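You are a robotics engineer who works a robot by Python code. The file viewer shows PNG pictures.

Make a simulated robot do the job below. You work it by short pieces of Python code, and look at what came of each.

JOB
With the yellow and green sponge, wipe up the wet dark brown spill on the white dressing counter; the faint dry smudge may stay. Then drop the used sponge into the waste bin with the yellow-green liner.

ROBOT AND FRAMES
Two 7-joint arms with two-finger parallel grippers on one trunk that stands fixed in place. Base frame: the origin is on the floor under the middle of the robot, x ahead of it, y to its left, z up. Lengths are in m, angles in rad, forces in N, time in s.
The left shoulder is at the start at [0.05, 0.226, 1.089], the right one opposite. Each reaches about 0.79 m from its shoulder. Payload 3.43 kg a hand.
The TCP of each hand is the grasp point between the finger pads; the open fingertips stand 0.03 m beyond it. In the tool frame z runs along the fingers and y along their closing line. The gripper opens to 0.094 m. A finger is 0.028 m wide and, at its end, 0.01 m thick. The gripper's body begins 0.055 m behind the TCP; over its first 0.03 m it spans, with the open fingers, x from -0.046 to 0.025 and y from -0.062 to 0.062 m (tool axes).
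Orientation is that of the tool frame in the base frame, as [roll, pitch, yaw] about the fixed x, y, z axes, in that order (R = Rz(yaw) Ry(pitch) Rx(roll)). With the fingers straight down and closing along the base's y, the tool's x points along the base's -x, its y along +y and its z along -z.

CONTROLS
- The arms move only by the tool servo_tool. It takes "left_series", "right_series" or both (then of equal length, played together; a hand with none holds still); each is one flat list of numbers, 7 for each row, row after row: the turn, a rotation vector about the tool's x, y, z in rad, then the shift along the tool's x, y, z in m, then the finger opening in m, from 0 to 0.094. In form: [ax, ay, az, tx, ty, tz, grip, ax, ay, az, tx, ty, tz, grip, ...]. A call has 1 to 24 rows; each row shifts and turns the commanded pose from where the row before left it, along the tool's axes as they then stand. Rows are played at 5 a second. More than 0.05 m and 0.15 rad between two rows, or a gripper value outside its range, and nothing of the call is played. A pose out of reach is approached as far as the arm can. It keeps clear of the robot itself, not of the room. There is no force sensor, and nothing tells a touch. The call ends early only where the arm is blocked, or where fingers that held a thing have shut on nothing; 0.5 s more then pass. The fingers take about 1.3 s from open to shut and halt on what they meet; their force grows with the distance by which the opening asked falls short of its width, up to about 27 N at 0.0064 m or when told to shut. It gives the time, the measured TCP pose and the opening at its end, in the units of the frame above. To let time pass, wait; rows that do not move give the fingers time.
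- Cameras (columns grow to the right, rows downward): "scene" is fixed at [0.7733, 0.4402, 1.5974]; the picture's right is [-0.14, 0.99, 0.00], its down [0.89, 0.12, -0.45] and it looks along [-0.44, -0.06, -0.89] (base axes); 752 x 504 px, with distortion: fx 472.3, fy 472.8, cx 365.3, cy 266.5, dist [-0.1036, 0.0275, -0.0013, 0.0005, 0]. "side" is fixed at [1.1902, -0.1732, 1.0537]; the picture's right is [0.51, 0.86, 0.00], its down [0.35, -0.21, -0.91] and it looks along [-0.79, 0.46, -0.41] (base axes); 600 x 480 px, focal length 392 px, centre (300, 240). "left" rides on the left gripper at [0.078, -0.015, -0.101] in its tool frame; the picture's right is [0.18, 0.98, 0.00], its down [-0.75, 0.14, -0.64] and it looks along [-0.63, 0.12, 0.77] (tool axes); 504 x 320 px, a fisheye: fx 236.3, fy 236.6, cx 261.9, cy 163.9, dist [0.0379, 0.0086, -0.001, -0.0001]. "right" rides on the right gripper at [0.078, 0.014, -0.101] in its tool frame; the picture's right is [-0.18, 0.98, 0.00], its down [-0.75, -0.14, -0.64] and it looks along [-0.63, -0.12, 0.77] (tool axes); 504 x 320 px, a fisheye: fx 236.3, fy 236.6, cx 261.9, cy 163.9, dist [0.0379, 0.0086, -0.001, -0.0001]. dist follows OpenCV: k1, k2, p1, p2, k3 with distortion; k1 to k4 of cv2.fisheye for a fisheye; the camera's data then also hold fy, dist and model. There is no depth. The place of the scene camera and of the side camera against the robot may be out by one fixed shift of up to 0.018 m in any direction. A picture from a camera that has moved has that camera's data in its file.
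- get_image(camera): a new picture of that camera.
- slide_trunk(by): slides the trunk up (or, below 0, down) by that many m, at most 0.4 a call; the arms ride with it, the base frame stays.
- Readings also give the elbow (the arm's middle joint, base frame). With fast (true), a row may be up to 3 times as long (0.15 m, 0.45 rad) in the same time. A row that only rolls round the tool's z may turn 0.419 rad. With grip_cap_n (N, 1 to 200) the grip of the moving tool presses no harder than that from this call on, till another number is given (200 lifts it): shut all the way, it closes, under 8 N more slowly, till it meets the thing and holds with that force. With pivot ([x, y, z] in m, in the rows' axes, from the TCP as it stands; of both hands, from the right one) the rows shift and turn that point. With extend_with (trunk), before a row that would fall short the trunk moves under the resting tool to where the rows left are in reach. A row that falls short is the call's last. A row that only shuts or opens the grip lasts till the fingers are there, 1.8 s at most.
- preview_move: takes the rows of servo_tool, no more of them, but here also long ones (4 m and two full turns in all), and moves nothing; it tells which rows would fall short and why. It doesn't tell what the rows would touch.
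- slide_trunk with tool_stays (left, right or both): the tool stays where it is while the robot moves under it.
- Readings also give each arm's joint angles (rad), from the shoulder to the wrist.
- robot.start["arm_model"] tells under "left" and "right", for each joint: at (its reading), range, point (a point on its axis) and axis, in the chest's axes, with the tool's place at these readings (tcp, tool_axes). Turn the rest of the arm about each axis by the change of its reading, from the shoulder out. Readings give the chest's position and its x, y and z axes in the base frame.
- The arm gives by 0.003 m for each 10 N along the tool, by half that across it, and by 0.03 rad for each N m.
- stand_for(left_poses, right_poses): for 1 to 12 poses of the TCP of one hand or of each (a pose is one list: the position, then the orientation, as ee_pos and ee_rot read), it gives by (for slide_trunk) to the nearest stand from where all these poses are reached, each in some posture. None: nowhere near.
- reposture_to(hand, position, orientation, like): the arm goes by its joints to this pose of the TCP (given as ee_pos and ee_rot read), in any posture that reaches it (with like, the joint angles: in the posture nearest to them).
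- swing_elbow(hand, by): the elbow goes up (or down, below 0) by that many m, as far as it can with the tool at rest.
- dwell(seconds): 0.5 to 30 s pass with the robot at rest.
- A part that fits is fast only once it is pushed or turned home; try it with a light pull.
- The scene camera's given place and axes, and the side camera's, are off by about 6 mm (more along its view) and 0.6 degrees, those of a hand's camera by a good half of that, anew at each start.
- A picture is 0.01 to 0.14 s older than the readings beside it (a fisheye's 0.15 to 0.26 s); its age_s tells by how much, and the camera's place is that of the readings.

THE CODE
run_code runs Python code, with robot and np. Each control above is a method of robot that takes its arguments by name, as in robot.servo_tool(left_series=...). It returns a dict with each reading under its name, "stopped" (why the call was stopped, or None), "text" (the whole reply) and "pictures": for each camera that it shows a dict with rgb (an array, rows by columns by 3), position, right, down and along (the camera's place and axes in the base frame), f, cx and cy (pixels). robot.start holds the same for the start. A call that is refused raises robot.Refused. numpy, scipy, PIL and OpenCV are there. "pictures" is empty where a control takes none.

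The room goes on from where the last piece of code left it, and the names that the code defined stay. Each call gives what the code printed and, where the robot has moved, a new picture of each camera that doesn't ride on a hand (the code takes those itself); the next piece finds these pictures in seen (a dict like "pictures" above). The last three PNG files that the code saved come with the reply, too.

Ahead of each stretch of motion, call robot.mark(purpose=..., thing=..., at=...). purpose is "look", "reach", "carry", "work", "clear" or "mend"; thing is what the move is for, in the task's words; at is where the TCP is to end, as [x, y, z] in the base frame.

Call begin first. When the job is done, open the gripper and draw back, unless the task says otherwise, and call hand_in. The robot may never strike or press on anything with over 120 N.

Request:
begin()

```text
The code runs in /workdir/runs/start0.
time: 0.0
left_ee_pos: [0.2872, 0.3529, 1.0673]
left_ee_rot: [3.141, 0.001, 3.141]
left_gripper_width: 0.0941
left_joint angles: [0.236, 1.929, 0.208, 2.157, 2.119, -1.73, 0.627]
left_elbow: [0.0459, 0.5085, 1.2021]
right_ee_pos: [0.4096, 0.0029, 1.0451]
right_ee_rot: [-3.14, 0.0, -3.141]
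right_gripper_width: 0.094
right_joint angles: [1.676, 0.19, -1.22, 1.574, -1.459, 1.939, -1.719]
right_elbow: [0.3497, -0.2642, 1.1259]
trunk travel left (down, up): [-0.117, 0.15]
chest position: [0.0005, 0.0008, 1.0892]
chest axes: [[1.0, 0.0, 0.0], [0.0, 1.0, 0.0], [0.0, 0.0, 1.0]]
at 0 s; pictures: scene, side
```

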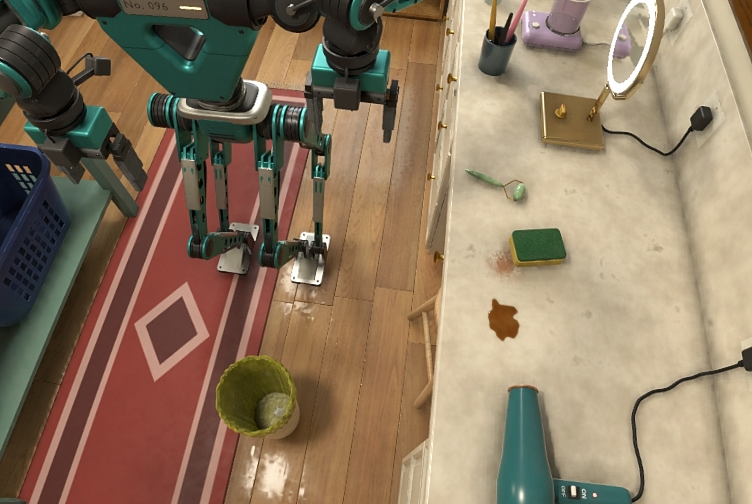

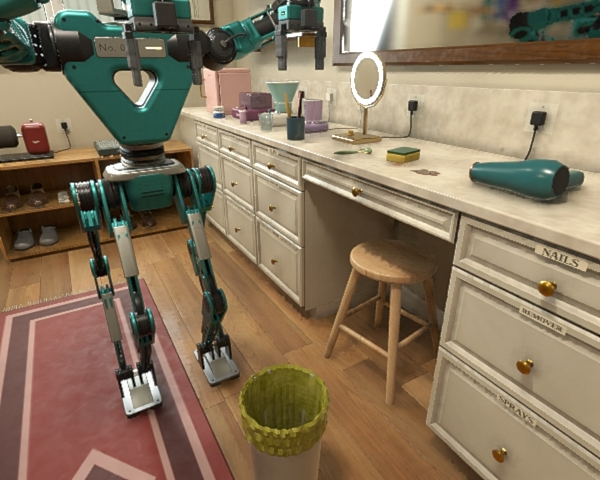

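```python
import cv2, json
from PIL import Image
S=robot.start
print(S.keys())
for k,p in S['pictures'].items():
    print(k,{a:b for a,b in p.items() if a!='rgb'})
print(S['arm_model'])
def crop(p,box,s,name):
    im=Image.fromarray(np.asarray(p['rgb']).astype(np.uint8)).crop(box)
    im=im.resize((im.width*s,im.height*s),Image.BICUBIC); im.save(name)
crop(S['pictures']['scene'],(440,190,600,360),6,'a.png')
crop(S['pictures']['side'],(360,130,480,200),8,'b.png')
L=robot.get_image(camera='left')
print(L['text'])
p=L['pictures']['left']
print({a:b for a,b in p.items() if a!='rgb'})
crop(p,(0,0,504,320),2,'c.png')
```

```text
dict_keys(['stopped', 'text', 'time', 'left_ee_pos', 'left_ee_rot', 'left_gripper_width', 'left_joint angles', 'left_elbow', 'right_ee_pos', 'right_ee_rot', 'right_gripper_width', 'right_joint angles', 'right_elbow', 'trunk travel left (down, up)', 'chest position', 'chest axes', 'pictures', 'arm_model'])
scene {'position': array([0.7733, 0.4402, 1.5974]), 'right': array([-0.1362,  0.9907,  0.    ]), 'down': array([ 0.8859,  0.1218, -0.4477]), 'along': array([-0.4435, -0.061 , -0.8942]), 'f': 472.3, 'cx': 365.3, 'cy': 266.5, 'fy': 472.8, 'dist': array([-0.1036,  0.0275, -0.0013,  0.0005,  0.    ]), 'model': 'radial', 'age_s': 0.103}
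right {'position': array([0.3319, 0.0173, 1.1468]), 'right': array([ 1.853e-01,  9.827e-01, -2.000e-04]), 'down': array([ 0.7527, -0.1418,  0.6429]), 'along': array([ 0.6317, -0.1193, -0.766 ]), 'f': 236.3, 'cx': 261.9, 'cy': 163.9, 'fy': 236.6, 'dist': array([ 0.0379,  0.0086, -0.001 , -0.0001]), 'model': 'fisheye', 'age_s': 0.236}
left {'position': array([0.2092, 0.3382, 1.1688]), 'right': array([-0.1837,  0.983 ,  0.0016]), 'down': array([0.754 , 0.1398, 0.6419]), 'along': array([ 0.6308,  0.1191, -0.7668]), 'f': 236.3, 'cx': 261.9, 'cy': 163.9, 'fy': 236.6, 'dist': array([ 0.0379,  0.0086, -0.001 , -0.0001]), 'model': 'fisheye', 'age_s': 0.212}
side {'position': array([ 1.1902, -0.1732,  1.0537]), 'right': array([0.5068, 0.8621, 0.    ]), 'down': array([ 0.3509, -0.2063, -0.9134]), 'along': array([-0.7874,  0.4629, -0.407 ]), 'f': 392.3, 'cx': 300.0, 'cy': 240.0, 'age_s': 0.086}
{'left': {'at': [0.23632, 1.92911, 0.20787, 2.15775, 2.11918, -1.7298, 0.6264], 'range': [[-1.15192, 2.96706], [-0.40143, 2.56563], [-2.56563, 2.56563], [0.03491, 2.51327], [-2.86234, 2.86234], [-2.00713, 2.00713], [-3.00197, 3.00197]], 'point': [[0.05, 0.1612, 0.0], [0.05, 0.2256, 0.0], [0.0425, 0.311, 0.0311], [0.0432, 0.5087, 0.1119], [0.1271, 0.469, 0.1371], [0.287, 0.3533, 0.1688], [0.287, 0.3533, 0.1138]], 'axis': [[0.0, -1.0, 0.0], [0.9722, 0.0, 0.2341], [0.0821, -0.9365, -0.341], [0.4151, 0.3432, -0.8426], [-0.7999, 0.5789, -0.1583], [-0.5863, -0.8101, 0.0], [0.0001, -0.0001, 1.0]], 'slides': [False, False, False, False, False, False, False], 'tcp': [0.287, 0.3533, -0.0212], 'tool_axes': [[-1.0, 0.0001, 0.0001], [0.0001, 1.0, 0.0001], [-0.0001, 0.0001, -1.0]]}, 'right': {'at': [1.67517, 0.19076, -1.21999, 1.57376, -1.45962, 1.93924, -1.71967], 'range': [[-1.15192, 2.96706], [-0.40143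, 2.56563], [-2.56563, 2.56563], [0.03491, 2.51327], [-2.86234, 2.86234], [-2.00713, 2.00713], [-3.00197, 3.00197]], 'point': [[0.05, -0.1612, 0.0], [0.05, -0.2256, 0.0], [0.139, -0.2429, 0.0093], [0.3495, -0.2648, 0.0383], [0.3821, -0.1817, 0.0742], [0.4097, 0.0027, 0.1462], [0.4097, 0.0027, 0.0912]], 'axis': [[0.0, -1.0, 0.0], [0.1042, 0.0, -0.9946], [0.9765, -0.1897, 0.1023], [-0.1627, -0.3375, 0.9272], [0.1385, 0.9226, 0.3601], [-0.9889, 0.1484, 0.0], [0.0, 0.0001, -1.0]], 'slides': [False, False, False, False, False, False, False], 'tcp': [0.4097, 0.0027, -0.0438], 'tool_axes': [[-1.0, 0.0, 0.0], [0.0, 1.0, 0.0001], [0.0, 0.0001, -1.0]]}}
taken
{'position': array([0.2092, 0.3382, 1.1688]), 'right': array([-0.1837,  0.983 ,  0.0016]), 'down': array([0.754 , 0.1398, 0.6419]), 'along': array([ 0.6308,  0.1191, -0.7668]), 'f': 236.3, 'cx': 261.9, 'cy': 163.9, 'fy': 236.6, 'dist': array([ 0.0379,  0.0086, -0.001 , -0.0001]), 'model': 'fisheye', 'age_s': 0.212}
at 0 s; pictures: a.png, b.png, c.png
```

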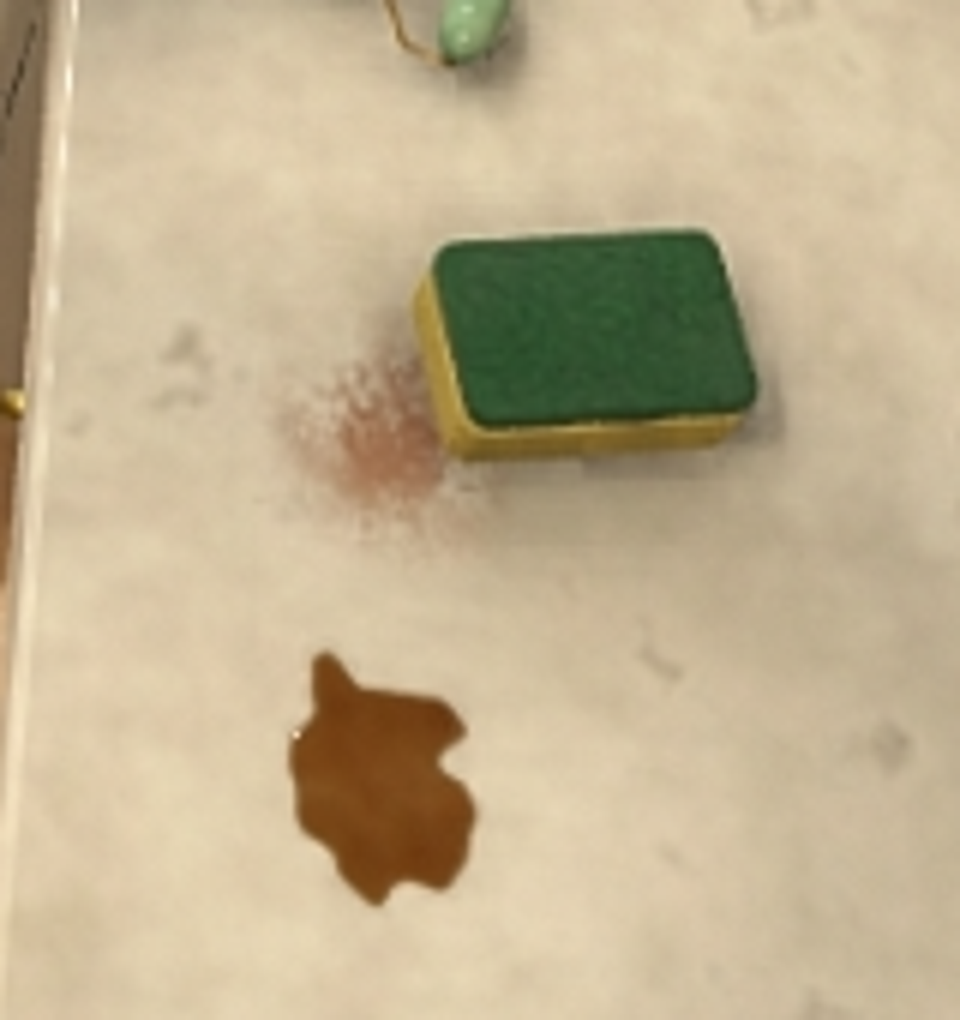

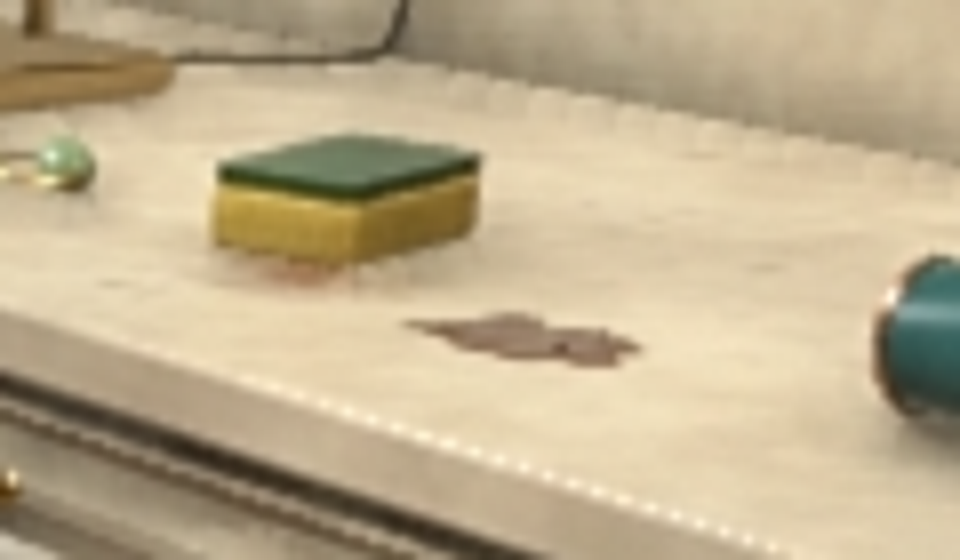

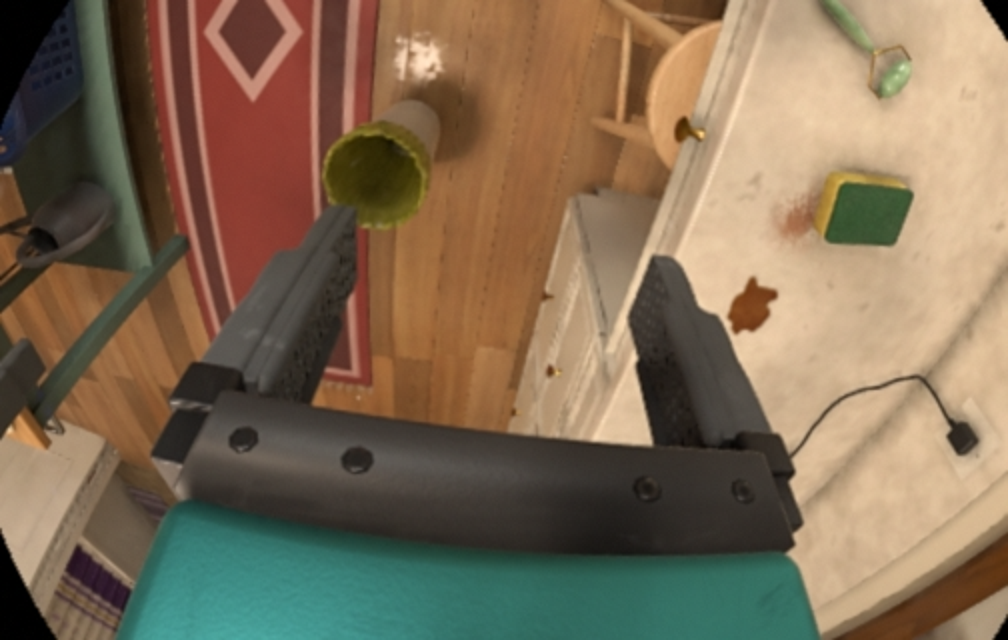

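```python
from scipy.spatial.transform import Rotation as Rot
from scipy.optimize import least_squares
def K(p): return np.array([[p['f'],0,p['cx']],[0,p.get('fy',p['f']),p['cy']],[0,0,1.]])
def Rc(p): return np.stack([p['right'],p['down'],p['along']],1)
def ray(p,uv):
    pt=np.array(uv,float).reshape(1,1,2)
    if p.get('model')=='fisheye': n=cv2.fisheye.undistortPoints(pt,K(p),np.array(p['dist'],float))
    elif 'dist' in p: n=cv2.undistortPoints(pt,K(p),np.array(p['dist'],float))
    else: n=cv2.undistortPoints(pt,K(p),None)
    d=Rc(p)@np.r_[n.ravel(),1]; return np.array(p['position']),d/np.linalg.norm(d)
def proj(p,X):
    X=np.atleast_2d(np.array(X,float)); c=((X-p['position'])@Rc(p)).reshape(-1,1,3)
    z=np.zeros(3)
    if p.get('model')=='fisheye': u,_=cv2.fisheye.projectPoints(c,z,z,K(p),np.array(p['dist'],float))
    else: u,_=cv2.projectPoints(c,z,z,K(p),np.array(p.get('dist',[0,0,0,0,0]),float))
    return u.reshape(-1,2)
def onz(p,uv,z):
    o,d=ray(p,uv); return o+d*(z-o[2])/d[2]
def tri(*obs):
    A=np.zeros((3,3));b=np.zeros(3);rs=[ray(p,uv) for p,uv in obs]
    for o,d in rs:
        M=np.eye(3)-np.outer(d,d);A+=M;b+=M@o
    X=np.linalg.solve(A,b)
    return X.round(4),[round(float(np.linalg.norm(np.cross(X-o,d))),4) for o,d in rs]
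sc=S['pictures']['scene'];sd=S['pictures']['side'];lf=p
def un(box,s): return lambda x,y:(box[0]+(x+.5)/s-.5,box[1]+(y+.5)/s-.5)
a=un((440,190),6);b=un((360,130),8);c=un((0,0),2)
print('top -x -y',tri((sc,a(432,243)),(sd,b(217,163)),(lf,c(839,181))))
print('top +x -y',tri((sc,a(475,428)),(sd,b(358,187)),(lf,c(823,243))))
print('top +x +y',tri((sc,a(762,408)),(sd,b(484,155)),(lf,c(894,247))))
print('top -x +y',tri((sc,a(713,227)),(sd,b(345,133)),(lf,c(915,190))))
print('bot +x -y',tri((sc,a(452,462)),(sd,b(358,264))))
print('spill tip',tri((sc,a(325,652)),(sd,b(403,323)),(lf,c(753,277))))
print('spill tip2',tri((sc,a(377,905)),(sd,b(615,366)),(lf,c(734,334))))
crop(lf,(345,70,475,180),8,'a.png')
crop(sc,(200,340,320,450),8,'b.png')
crop(sd,(220,350,350,480),7,'c.png')
```

```text
top -x -y (array([0.2816, 0.6539, 0.816 ]), [0.011, 0.0114, 0.0138])
top +x -y (array([0.3448, 0.668 , 0.8164]), [0.0086, 0.0093, 0.0111])
top +x +y (array([0.3237, 0.7593, 0.8159]), [0.0079, 0.0058, 0.0094])
top -x +y (array([0.2595, 0.747 , 0.8152]), [0.0092, 0.0071, 0.0108])
bot +x -y (array([0.3417, 0.6761, 0.791 ]), [0.0087, 0.0087])
spill tip (array([0.4131, 0.6291, 0.7868]), [0.0082, 0.0079, 0.0092])
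spill tip2 (array([0.4922, 0.6461, 0.7858]), [0.0078, 0.0081, 0.0101])
at 0 s; pictures: a.png, b.png, c.png
```

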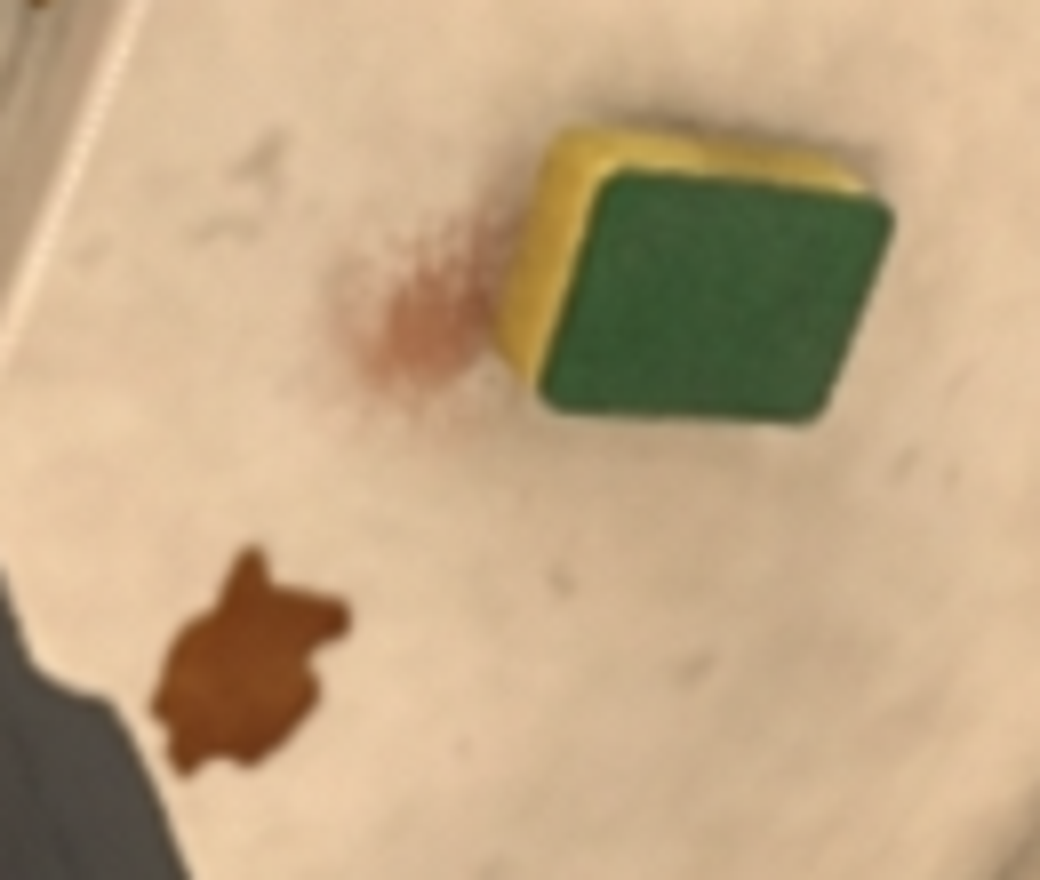

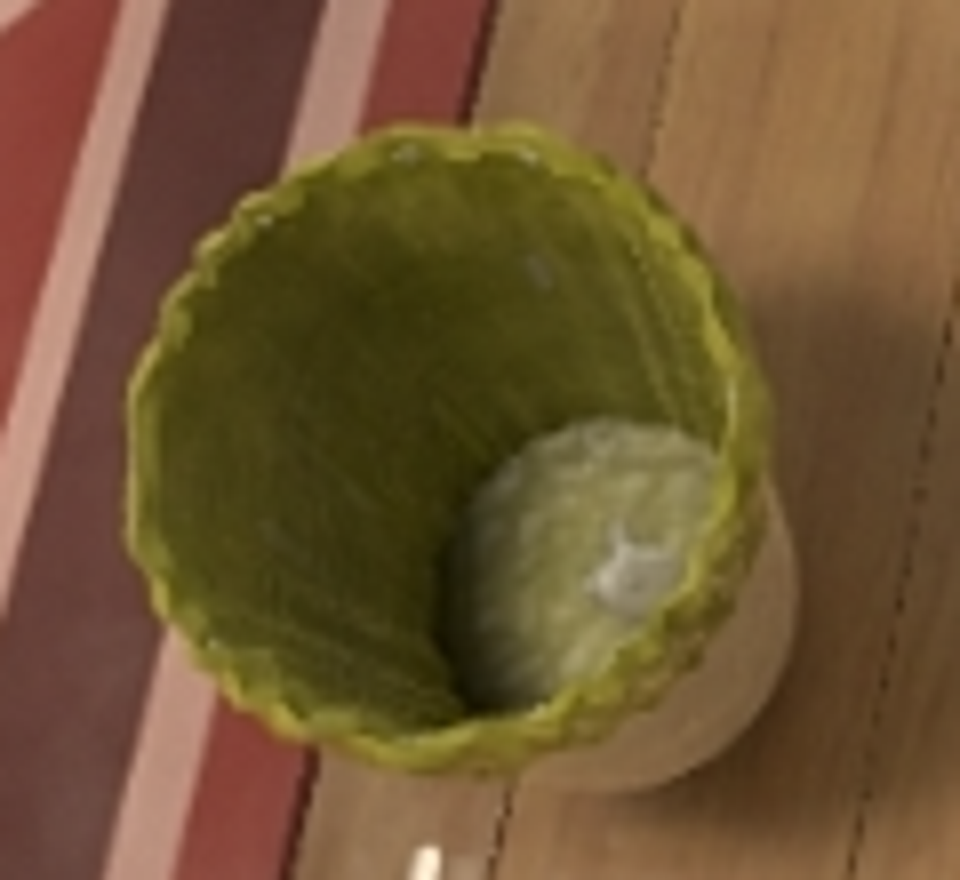

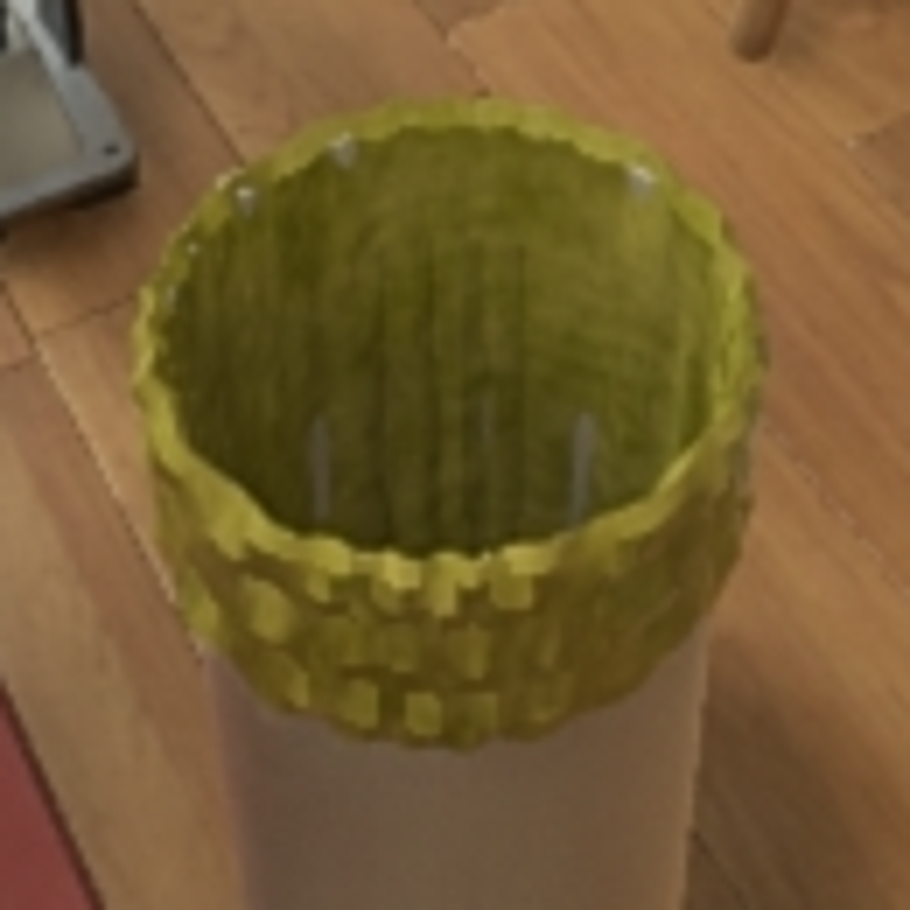

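```python
rt=S['pictures']['right']
crop(rt,(0,0,504,320),2,'a.png')
a2=un((200,340),8);b2=un((220,350),7)
print('bin',tri((sc,a2(435,443)),(sd,b2(442,335)),(lf,c(374,180))))
print('bin',tri((sc,a2(435,443)),(sd,b2(442,335))))
for uv in [(135,450),(735,430),(440,135),(440,748)]: print(onz(sc,a2(*uv),0.38))
for nm,uv in dict(dryer=(522,387),roller=(520,197),mirror=(603,151),mirror2=(543,146),edge=(441,320),edge2=(449,200),edge3=(430,450)).items(): print(nm,onz(sc,uv,0.786))
print('ring',tri((sc,(633,42)),(sd,(367,80))))
crop(sc,(280,0,460,160),5,'b.png')
crop(sd,(100,0,400,150),4,'c.png')
```

```text
bin (array([0.5769, 0.126 , 0.3569]), [0.0101, 0.0134, 0.0035])
bin (array([0.5791, 0.1273, 0.3596]), [0.0117, 0.0117])
[0.59106597 0.02762011 0.38      ]
[0.55558379 0.21888816 0.38      ]
[0.47415884 0.10205012 0.38      ]
[0.6667123  0.14690319 0.38      ]
dryer [0.5650799  0.68538906 0.786     ]
roller [0.16508639 0.68473406 0.786     ]
mirror [0.00829945 0.8786333  0.786     ]
mirror2 [0.01615193 0.74015651 0.786     ]
edge [0.46017816 0.53658936 0.786     ]
edge2 [0.19437264 0.53606317 0.786     ]
edge3 [0.68842519 0.53512592 0.786     ]
ring (array([-0.0736,  0.8581,  1.0048]), [0.0069, 0.0069])
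at 0 s; pictures: a.png, b.png, c.png
```

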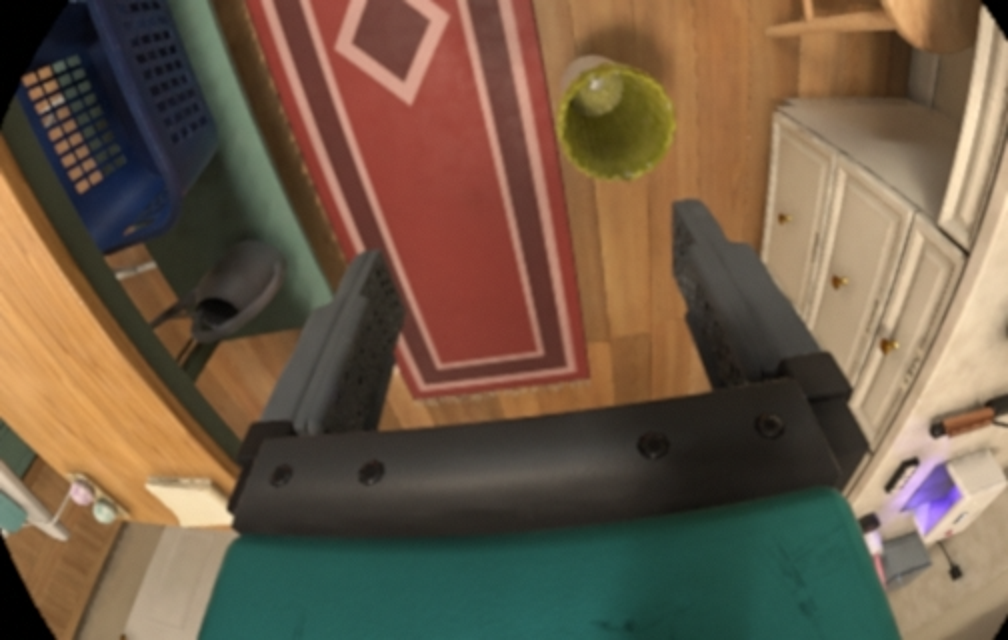

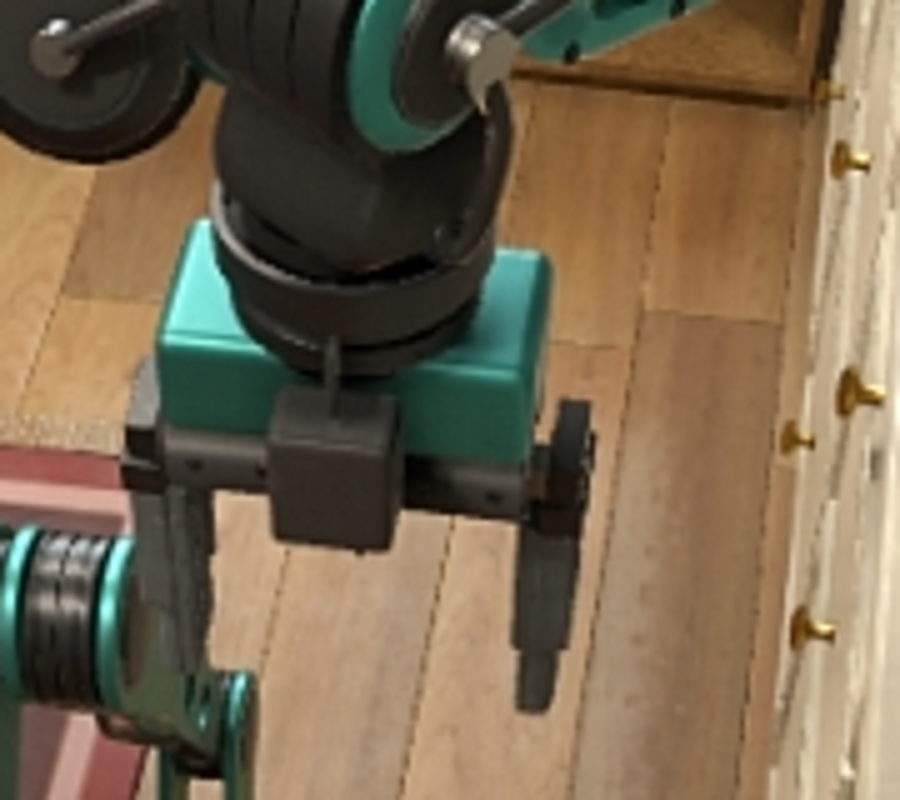

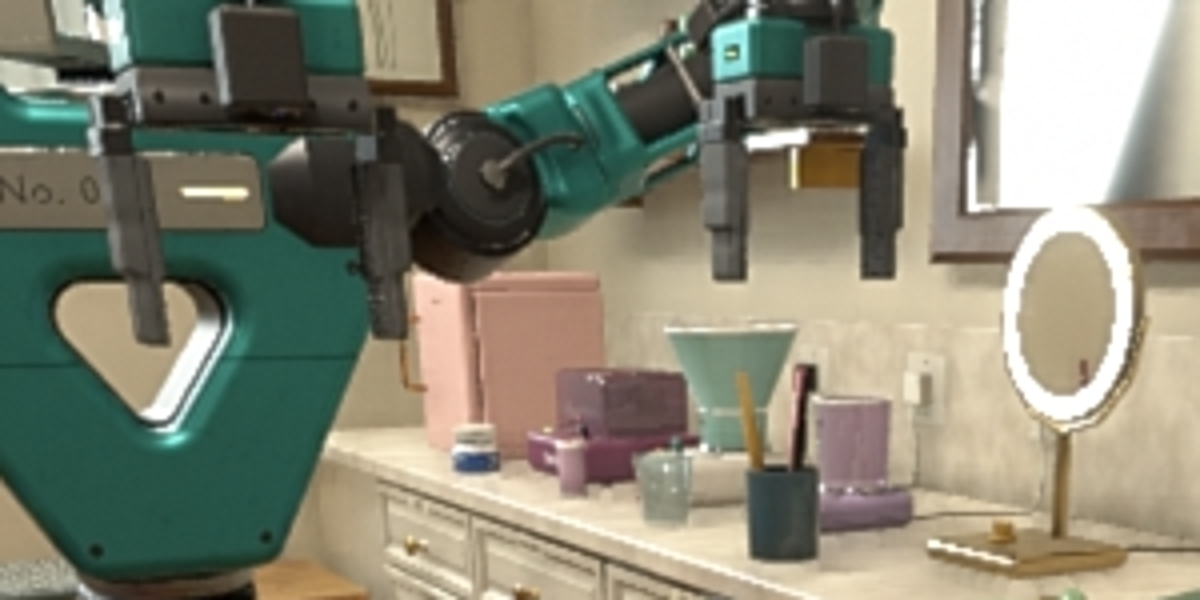

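```python
def pose(r,h='left'): return np.array(r[h+'_ee_pos']),Rot.from_euler('xyz',r[h+'_ee_rot']).as_matrix()
PL,RL=pose(S);PR,RR=pose(S,'right')
e=un((100,0),4);f_=un((280,0),5)
def tip(P,R,s,w=0.094): return P+R@np.array([0,s*(w/2+0.005),0.03])
known=[(sd,'side',e(730,280),tip(PL,RL,-1)),(sd,'side',e(878,277),tip(PL,RL,1)),(sd,'side',e(152,343),tip(PR,RR,-1)),(sd,'side',e(390,337),tip(PR,RR,1)),(sc,'scene',f_(532,702),tip(PL,RL,1))]
for p_,n,uv,X in known: print(n,np.round(uv,1),proj(p_,X).round(1))
def Rtool(az,tilt):
    # az: azimuth (deg) to which the fingers lean
    u=np.array([np.cos(np.radians(az)),np.sin(np.radians(az)),0]);t=np.radians(tilt)
    z=u*np.sin(t)+np.array([0,0,-np.cos(t)]); y=np.array([-u[1],u[0],0]); return np.stack([np.cross(y,z),y,z],1)
def rows_from(P,R,poses):
    out=[]
    for Q,Rq,g in poses:
        out+=list(Rot.from_matrix(R.T@Rq).as_rotvec())+list(R.T@(np.array(Q)-P))+[g]; P,R=np.array(Q),Rq
    return [float(v) for v in out]
Rg=Rtool(102,25)
tests=[([0.31,0.67,0.90],Rg,.094),([0.305,0.695,0.825],Rg,.094),([0.39,0.63,0.825],Rtool(80,25),.094),([0.50,0.63,0.825],Rtool(80,25),.094),([0.48,0.6,0.88],Rtool(70,25),.094),([0.52,0.3,0.85],Rtool(20,25),.094),([0.57,0.127,0.58],Rtool(-10,25),.094)]
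print(robot.preview_move(left_series=rows_from(PL,RL,tests))['text'])
crop(sc,(20,90,160,230),6,'a.png')
```

```text
side [282.1  69.6] [[279.5  72.7]]
side [319.1  68.9] [[316.2  72.3]]
side [137.6  85.4] [[135.3  89.2]]
side [197.1  83.9] [[193.9  87.7]]
scene [386. 140.] [[385.7 146. ]]
every row is in reach
at 0 s; pictures: scene, side, a.png
```

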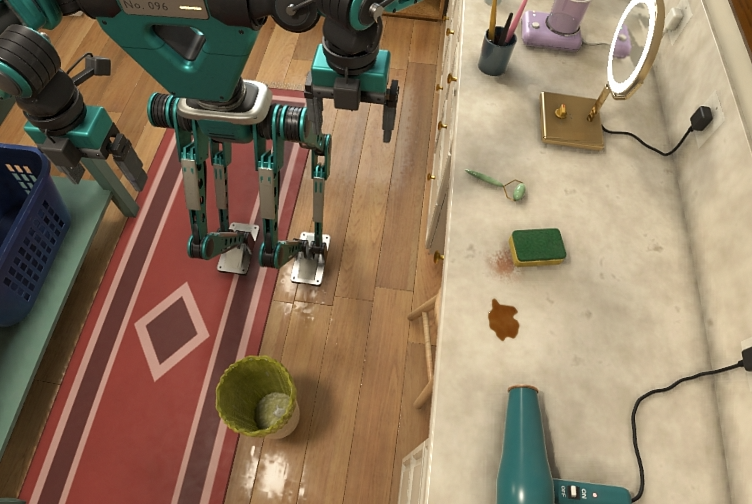

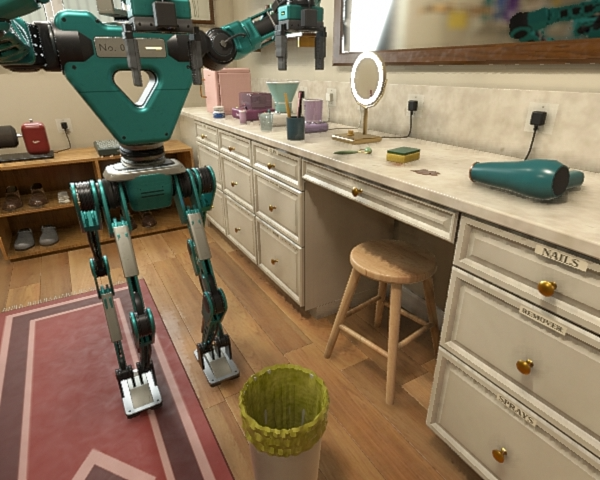

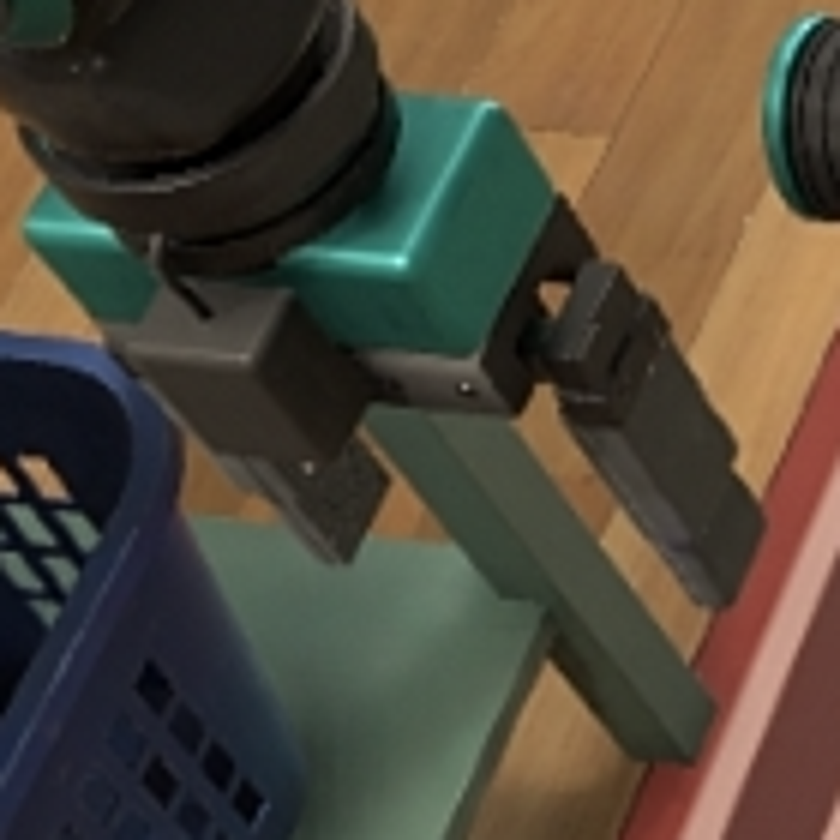

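```python
g_=un((20,90),6); l8=un((345,70),8)
def tp(P,R,x,y,z=0.03): return P+R@np.array([x,y,z])
known=[(sd,'side',e(730,280),tip(PL,RL,-1)),(sd,'side',e(878,277),tip(PL,RL,1)),(sd,'side',e(152,343),tip(PR,RR,-1)),(sd,'side',e(390,337),tip(PR,RR,1)),
 (sc,'scene',f_(532,712),tp(PL,RL,-.014,.052)),(sc,'scene',g_(712,607),tp(PR,RR,-.014,.052)),(sc,'scene',g_(335,562),tp(PR,RR,-.014,-.052)),
 (lf,'left',c(341,207),tp(PL,RL,.014,-.052)),(lf,'left',c(664,256),tp(PL,RL,.014,.052))]
for p_,n,uv,X in known: print(n,np.round(uv,1),proj(p_,X).round(1))
known=known[:7]
feats={
'A':[(sc,'scene',a(428,242)),(sd,'side',b(215,163)),(lf,'left',l8(607,163))],
'B':[(sc,'scene',a(475,428)),(sd,'side',b(358,187)),(lf,'left',l8(533,412))],
'C':[(sc,'scene',a(764,408)),(sd,'side',b(486,155)),(lf,'left',l8(820,425))],
'D':[(sc,'scene',a(713,227)),(sd,'side',b(345,133)),(lf,'left',l8(903,200))],
's1':[(sc,'scene',a(325,652)),(sd,'side',b(403,323)),(lf,'left',l8(253,545))],
's2':[(sc,'scene',a(377,905)),(sd,'side',b(615,366)),(lf,'left',l8(184,775))],
's3':[(sc,'scene',a(445,888)),(sd,'side',b(641,349)),(lf,'left',l8(250,768))],
'm1':[(sc,'scene',a(888,745)),(lf,'left',l8(692,668))],
'm2':[(sc,'scene',a(185,348)),(lf,'left',l8(262,160))],
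'bin':[(sc,'scene',a2(435,443)),(sd,'side',b2(442,325)),(lf,'left',c(374,180)),(rt,'right',c(616,124))],
}
def adj(p,d):
    q=dict(p);R=Rc(p);q['position']=np.array(p['position'])+R@d[:3];R2=R@Rot.from_rotvec(d[3:]).as_matrix()
    q['right'],q['down'],q['along']=R2.T;return q
names=['scene','side','left','right']
def bundle(feats,known):
    ks=list(feats);X0=np.concatenate([tri(*[(p,uv) for p,n,uv in feats[k]])[0] for k in ks])
    def cam(x,p,n):
        i=names.index(n);q=adj(p,x[6*i:6*i+6])
        if i<2:q['position']=q['position']+x[24:27]
        return q
    def res(x):
        r=[]
        for i in range(4):
            s=1 if i<2 else .55
            r+=list(x[6*i:6*i+6]/(s*np.array([.004,.004,.007,.007,.007,.007])))
        r+=list(x[24:27]/.008)
        for p,n,uv,X in known:r+=list((proj(cam(x,p,n),X)[0]-uv)/.7)
        for j,k in enumerate(ks):
            for p,n,uv in feats[k]:r+=list((proj(cam(x,p,n),x[27+3*j:30+3*j])[0]-uv)/.7)
        return np.array(r)
    s=least_squares(res,np.r_[np.zeros(27),X0],x_scale=.01,loss='soft_l1')
    print('cost',s.cost,'max',np.abs(s.fun).max());print(s.x[:24].reshape(4,6).round(4),s.x[24:27].round(4))
    pts={k:s.x[27+3*j:30+3*j] for j,k in enumerate(ks)}
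    for k in pts:print(k,pts[k].round(4))
    return pts,(lambda p,n:cam(s.x,p,n))
pts,fix=bundle(feats,known)
```

```text
side [282.1  69.6] [[279.5  72.7]]
side [319.1  68.9] [[316.2  72.3]]
side [137.6  85.4] [[135.3  89.2]]
side [197.1  83.9] [[193.9  87.7]]
scene [386. 142.] [[384.7 153.1]]
scene [138.2 190.8] [[145.1 203. ]]
scene [ 75.4 183.2] [[ 83.8 196.2]]
left [170.2 103.2] [[182.8  96.4]]
left [331.8 127.8] [[343.1 123.3]]
cost 10.281410744394348 max 2.4996807377993173
[[-0.0003  0.0043  0.0119 -0.0041  0.0047 -0.0091]
 [-0.0014 -0.0021  0.0015  0.0019 -0.005   0.0031]
 [ 0.0055 -0.0001 -0.0008  0.0003  0.004  -0.0004]
 [ 0.      0.0006  0.0008 -0.0018 -0.0001  0.0003]] [ 0.0003 -0.0024 -0.0105]
A [0.2791 0.6529 0.8091]
B [0.3436 0.6678 0.8094]
C [0.3221 0.7594 0.8094]
D [0.2584 0.7459 0.8091]
s1 [0.4118 0.63   0.7797]
s2 [0.4902 0.648  0.7791]
s3 [0.4829 0.6676 0.7805]
m1 [0.4181 0.8054 0.7799]
m2 [0.312  0.5825 0.7802]
bin [0.5771 0.1299 0.3487]
at 0 s; pictures: none, as the robot has not moved
```

```python
from scipy.spatial.transform import Slerp
cur={'P':PL.copy(),'R':RL.copy()}
def go(poses,preview=False,**kw):
    rows=rows_from(cur['P'],cur['R'],poses)
    m=np.array(rows).reshape(-1,7);print('rows',len(m),'max',np.linalg.norm(m[:,:3],axis=1).max().round(3),np.linalg.norm(m[:,3:6],axis=1).max().round(3))
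    if preview:
        t=robot.preview_move(left_series=rows)['text'];print(t);return t
    r=robot.servo_tool(left_series=rows,**kw)
    cur['P'],cur['R']=np.array(poses[-1][0],float),poses[-1][1]
    print(r['stopped'],r['time'],r['left_ee_pos'],r['left_ee_rot'],r['left_gripper_width'],r['left_joint angles'],r['left_elbow'],r['chest position'])
    P,R=pose(r);print('err',(P-cur['P']).round(4),Rot.from_matrix(cur['R'].T@R).as_rotvec().round(4))
    return r
def ease(t): return .5-.5*np.cos(np.pi*t)
def bez(cp,t):
    cp=[np.array(x,float) for x in cp]
    while len(cp)>1: cp=[(1-t)*u+t*v for u,v in zip(cp,cp[1:])]
    return cp[0]
def curve(cp,R1,n,g):
    sl=Slerp([0,1],Rot.from_matrix([cur['R'],R1]))
    return [(bez([cur['P']]+cp,ease(i/n)),sl(ease(i/n)).as_matrix(),g) for i in range(1,n+1)]
Rg=Rtool(103,20);u=np.array([np.cos(np.radians(103)),np.sin(np.radians(103)),0])
G=np.array([0.3008,0.7065,0.820])-0.008*u
pre=G-0.06*Rg[:,2]
path=curve([[0.33,0.62,1.02]],Rg,20,.094)
path=curve([[0.33,0.62,1.02],pre],Rg,20,.094)
if 'every row' in go(path,preview=True):
    robot.mark(purpose='reach',thing='yellow and green sponge',at=[float(v) for v in G])
    r1=go(path)
    L1=robot.get_image(camera='left')['pictures']['left']
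    crop(L1,(0,0,504,320),2,'a.png');crop(L1,(150,30,380,200),5,'b.png')
```

```text
rows 20 max 0.143 0.032
every row is in reach
rows 20 max 0.143 0.032
None 4.4 [0.3063, 0.6798, 0.8769] [3.136, 0.346, -1.345] 0.0941 [0.342, 1.742, -0.653, 1.429, 1.422, -1.309, 1.639] [0.0487, 0.5269, 1.1312] [0.0007, -0.0008, 1.0875]
err [-0.0009  0.0011  0.0005] [-0.0052  0.0031  0.001 ]
at 4 s; pictures: scene, side, a.png, b.png
```

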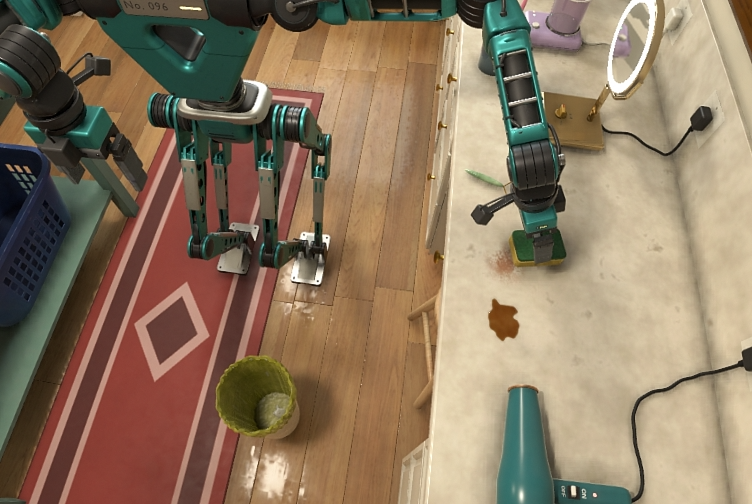

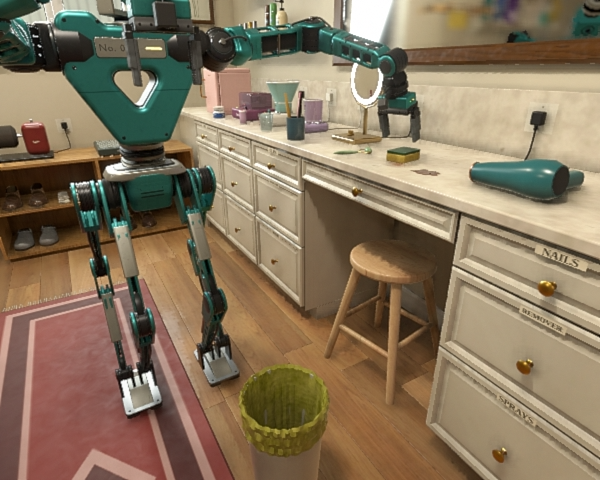

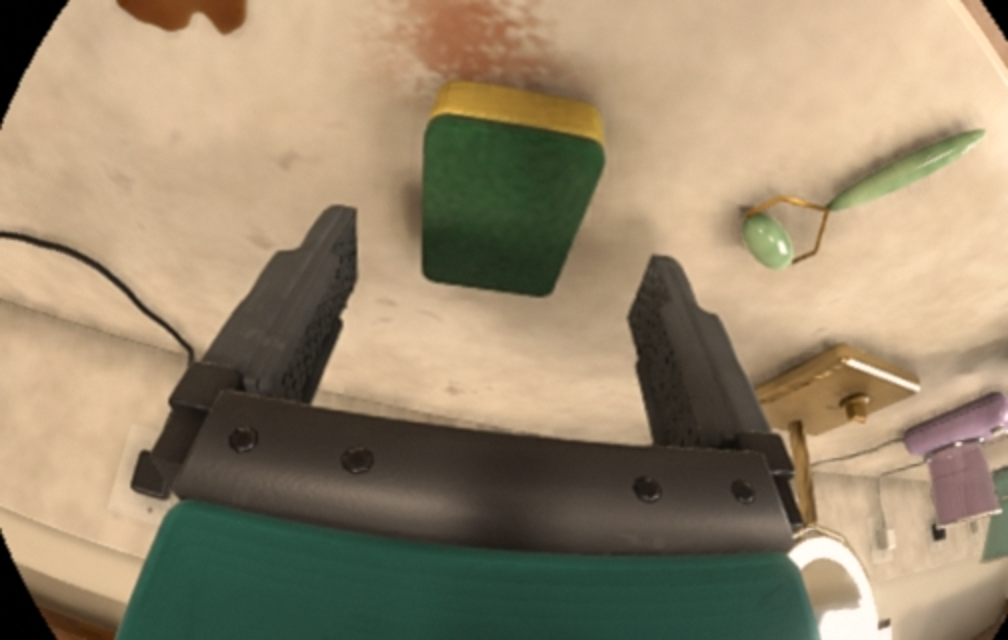

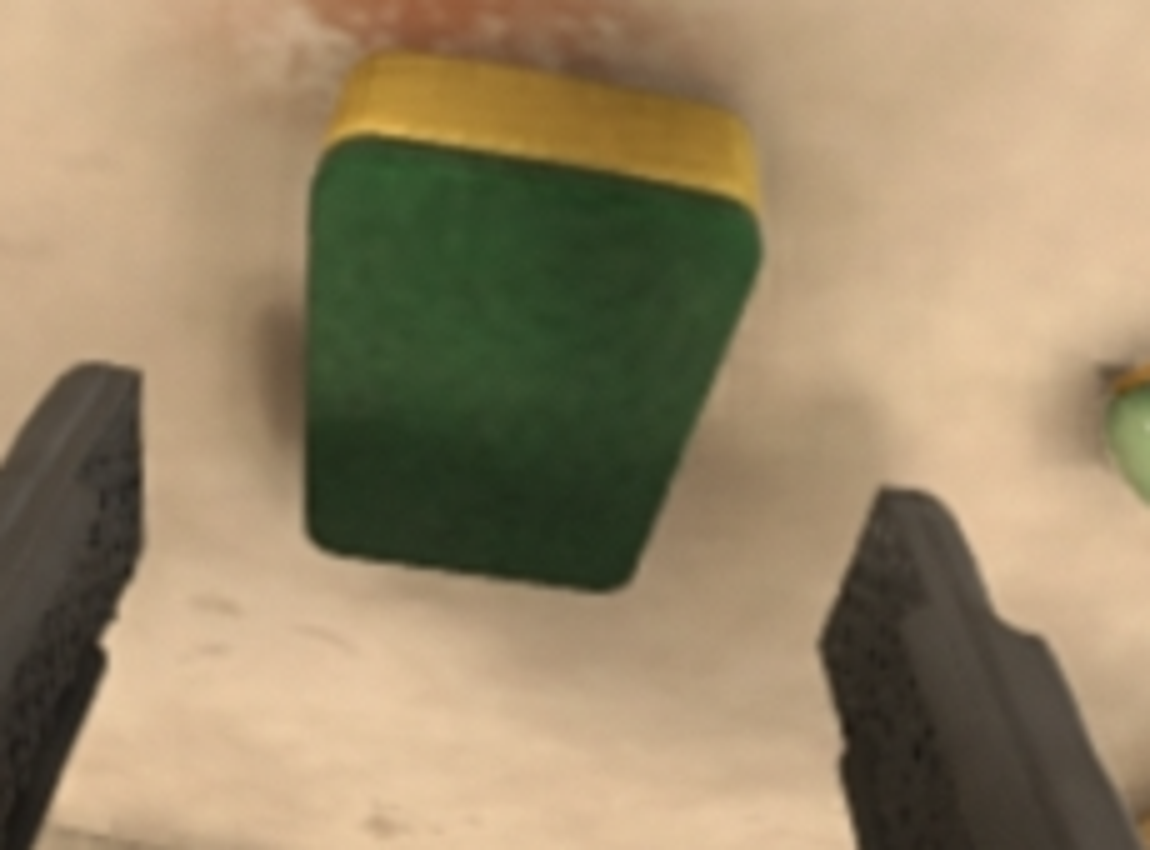

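```python
h=un((150,30),5);P1,R1=pose(r1)
feats['A'].append((L1,'left',h(778,218)));feats['B'].append((L1,'left',h(315,135)));feats['C'].append((L1,'left',h(305,550)));feats['D'].append((L1,'left',h(628,596)))
feats['m1'].append((L1,'left',c(288,160)))
known2=known+[(L1,'left',h(141,372),tp(P1,R1,.014,-.047)),(L1,'left',h(144,545),tp(P1,R1,-.014,-.047)),(L1,'left',h(881,487),tp(P1,R1,.014,.047)),(L1,'left',h(820,645),tp(P1,R1,-.014,.047))]
for p_,n,uv,X in known2[7:]: print(n,np.round(uv,1),proj(fix(p_,n),X).round(1))
pts,fix=bundle(feats,known2)
cen=sum(pts[k] for k in 'ABCD')/4;ax=pts['C']+pts['D']-pts['A']-pts['B'];print(cen,np.degrees(np.arctan2(ax[1],ax[0])),np.linalg.norm(ax)/2,np.linalg.norm(pts['B']+pts['C']-pts['A']-pts['D'])/2)
scf=fix(sc,'scene');sdf=fix(sd,'side')
print(proj(sdf,[tip(P1,R1,1),tip(P1,R1,-1)]))
def spill(p):
    im=np.asarray(p['rgb']).astype(int);m=(im[...,2]<90)&(im[...,0]-im[...,2]>50);mm=np.zeros_like(m);mm[285:375,455:570]=True
    return np.array([onz(scf,(x,y),0.780) for y,x in zip(*np.nonzero(m&mm))])
sp=spill(sc);print(sp.mean(0),sp.min(0),sp.max(0))
print('nozzle',tri((scf,(522,387)),(sdf,(472,165))),onz(scf,(522,386),.80),onz(scf,(508,389),.80),onz(scf,(538,389),.80))
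crop(seen['side'],(360,100,480,200),8,'a.png')
```

```text
left [177.8 104. ] [[181.8  99.8]]
left [178.4 138.6] [[181.9 136.9]]
left [325.8 127. ] [[327.6 123.6]]
left [313.6 158.6] [[314.4 156.7]]
cost 75.65256560941981 max 43.041329708736185
[[-0.0015  0.0038  0.0101 -0.0032  0.011  -0.0097]
 [-0.0004 -0.0019  0.0013  0.0008 -0.0043  0.0018]
 [ 0.0066 -0.0023 -0.0002  0.0002  0.009   0.0018]
 [ 0.0003  0.0001 -0.     -0.0003  0.0007  0.0004]] [ 0.0027 -0.0043 -0.0092]
A [0.2782 0.6583 0.808 ]
B [0.3413 0.6726 0.8078]
C [0.3197 0.7647 0.8093]
D [0.2563 0.7511 0.8086]
s1 [0.4106 0.6341 0.778 ]
s2 [0.4895 0.6521 0.7774]
s3 [0.4822 0.6719 0.7788]
m1 [0.4073 0.8218 0.7526]
m2 [0.3101 0.5863 0.7784]
bin [0.5763 0.1325 0.3428]
[0.29887168 0.71166572 0.80840429] 103.20092451594839 0.09499397114469395 0.06479224925608991
[[386.10315287 134.83868647]
 [415.75620716 139.13273593]]
[0.4523048  0.65152587 0.78      ] [0.4126345  0.62396732 0.78      ] [0.49009774 0.67926338 0.78      ]
nozzle (array([0.5783, 0.673 , 0.8203]), [0.0023, 0.0023]) [0.57322517 0.68068492 0.8       ] [0.58127571 0.65713743 0.8       ] [0.57487266 0.70786574 0.8       ]
at 4 s; pictures: a.png
```

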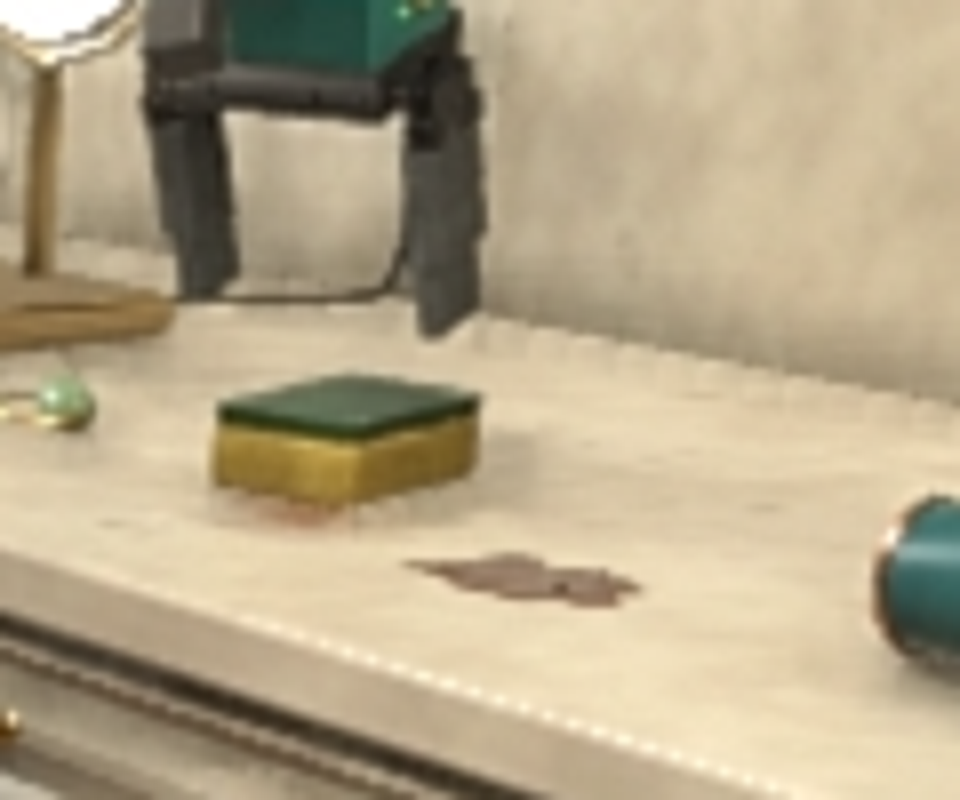

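```python
feats['m1'].pop()
pts,fix=bundle(feats,known2)
cen=sum(pts[k] for k in 'ABCD')/4;print(cen)
scf=fix(sc,'scene');sdf=fix(sd,'side')
assert np.linalg.norm(cen-[.299,.711,.8085])<.004
G=np.array([cen[0],cen[1],cen[2]+0.0115])-0.008*u
robot.mark(purpose='reach',thing='yellow and green sponge',at=[float(v) for v in G])
path=curve([G],Rg,6,.094)
path=[(P,R,g) for (P,R,_),g in zip(path,[.094,.094,.090,.086,.086,.082])]+[(G,Rg,0.0)]
r2=go(path)
L2=robot.get_image(camera='left')['pictures']['left']
crop(L2,(0,0,504,320),2,'a.png')
crop(robot.get_image(camera='side')['pictures']['side'],(360,100,480,200),8,'b.png')
```

```text
cost 20.962682648268245 max 2.8582702796569177
[[-0.0017  0.0038  0.0103 -0.0034  0.0115 -0.0104]
 [-0.0003 -0.002   0.0016  0.0005 -0.0041  0.0011]
 [ 0.0063 -0.0023 -0.0001  0.0004  0.0099  0.0036]
 [ 0.0004  0.0001 -0.0002 -0.0001  0.001   0.0005]] [ 0.0027 -0.0044 -0.0088]
A [0.2782 0.6582 0.8082]
B [0.3412 0.6724 0.8082]
C [0.3198 0.7648 0.8094]
D [0.2564 0.7511 0.8089]
s1 [0.4105 0.6342 0.7784]
s2 [0.4894 0.6523 0.7779]
s3 [0.4821 0.6721 0.7794]
m1 [0.4169 0.8113 0.7789]
m2 [0.3101 0.5864 0.7791]
bin [0.576  0.1331 0.3423]
[0.29890112 0.71159598 0.80866637]
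rows 7 max 0.0 0.015
None 8.5 [0.3014, 0.7032, 0.8235] [-3.139, 0.355, -1.342] 0.0221 [0.307, 1.644, -0.707, 1.304, 1.374, -1.192, 1.6] [0.0647, 0.5307, 1.1008] [0.0005, -0.0013, 1.0875]
err [ 0.0007 -0.0006  0.0033] [ 0.0019 -0.0059 -0.0018]
at 9 s; pictures: scene, side, a.png, b.png
```

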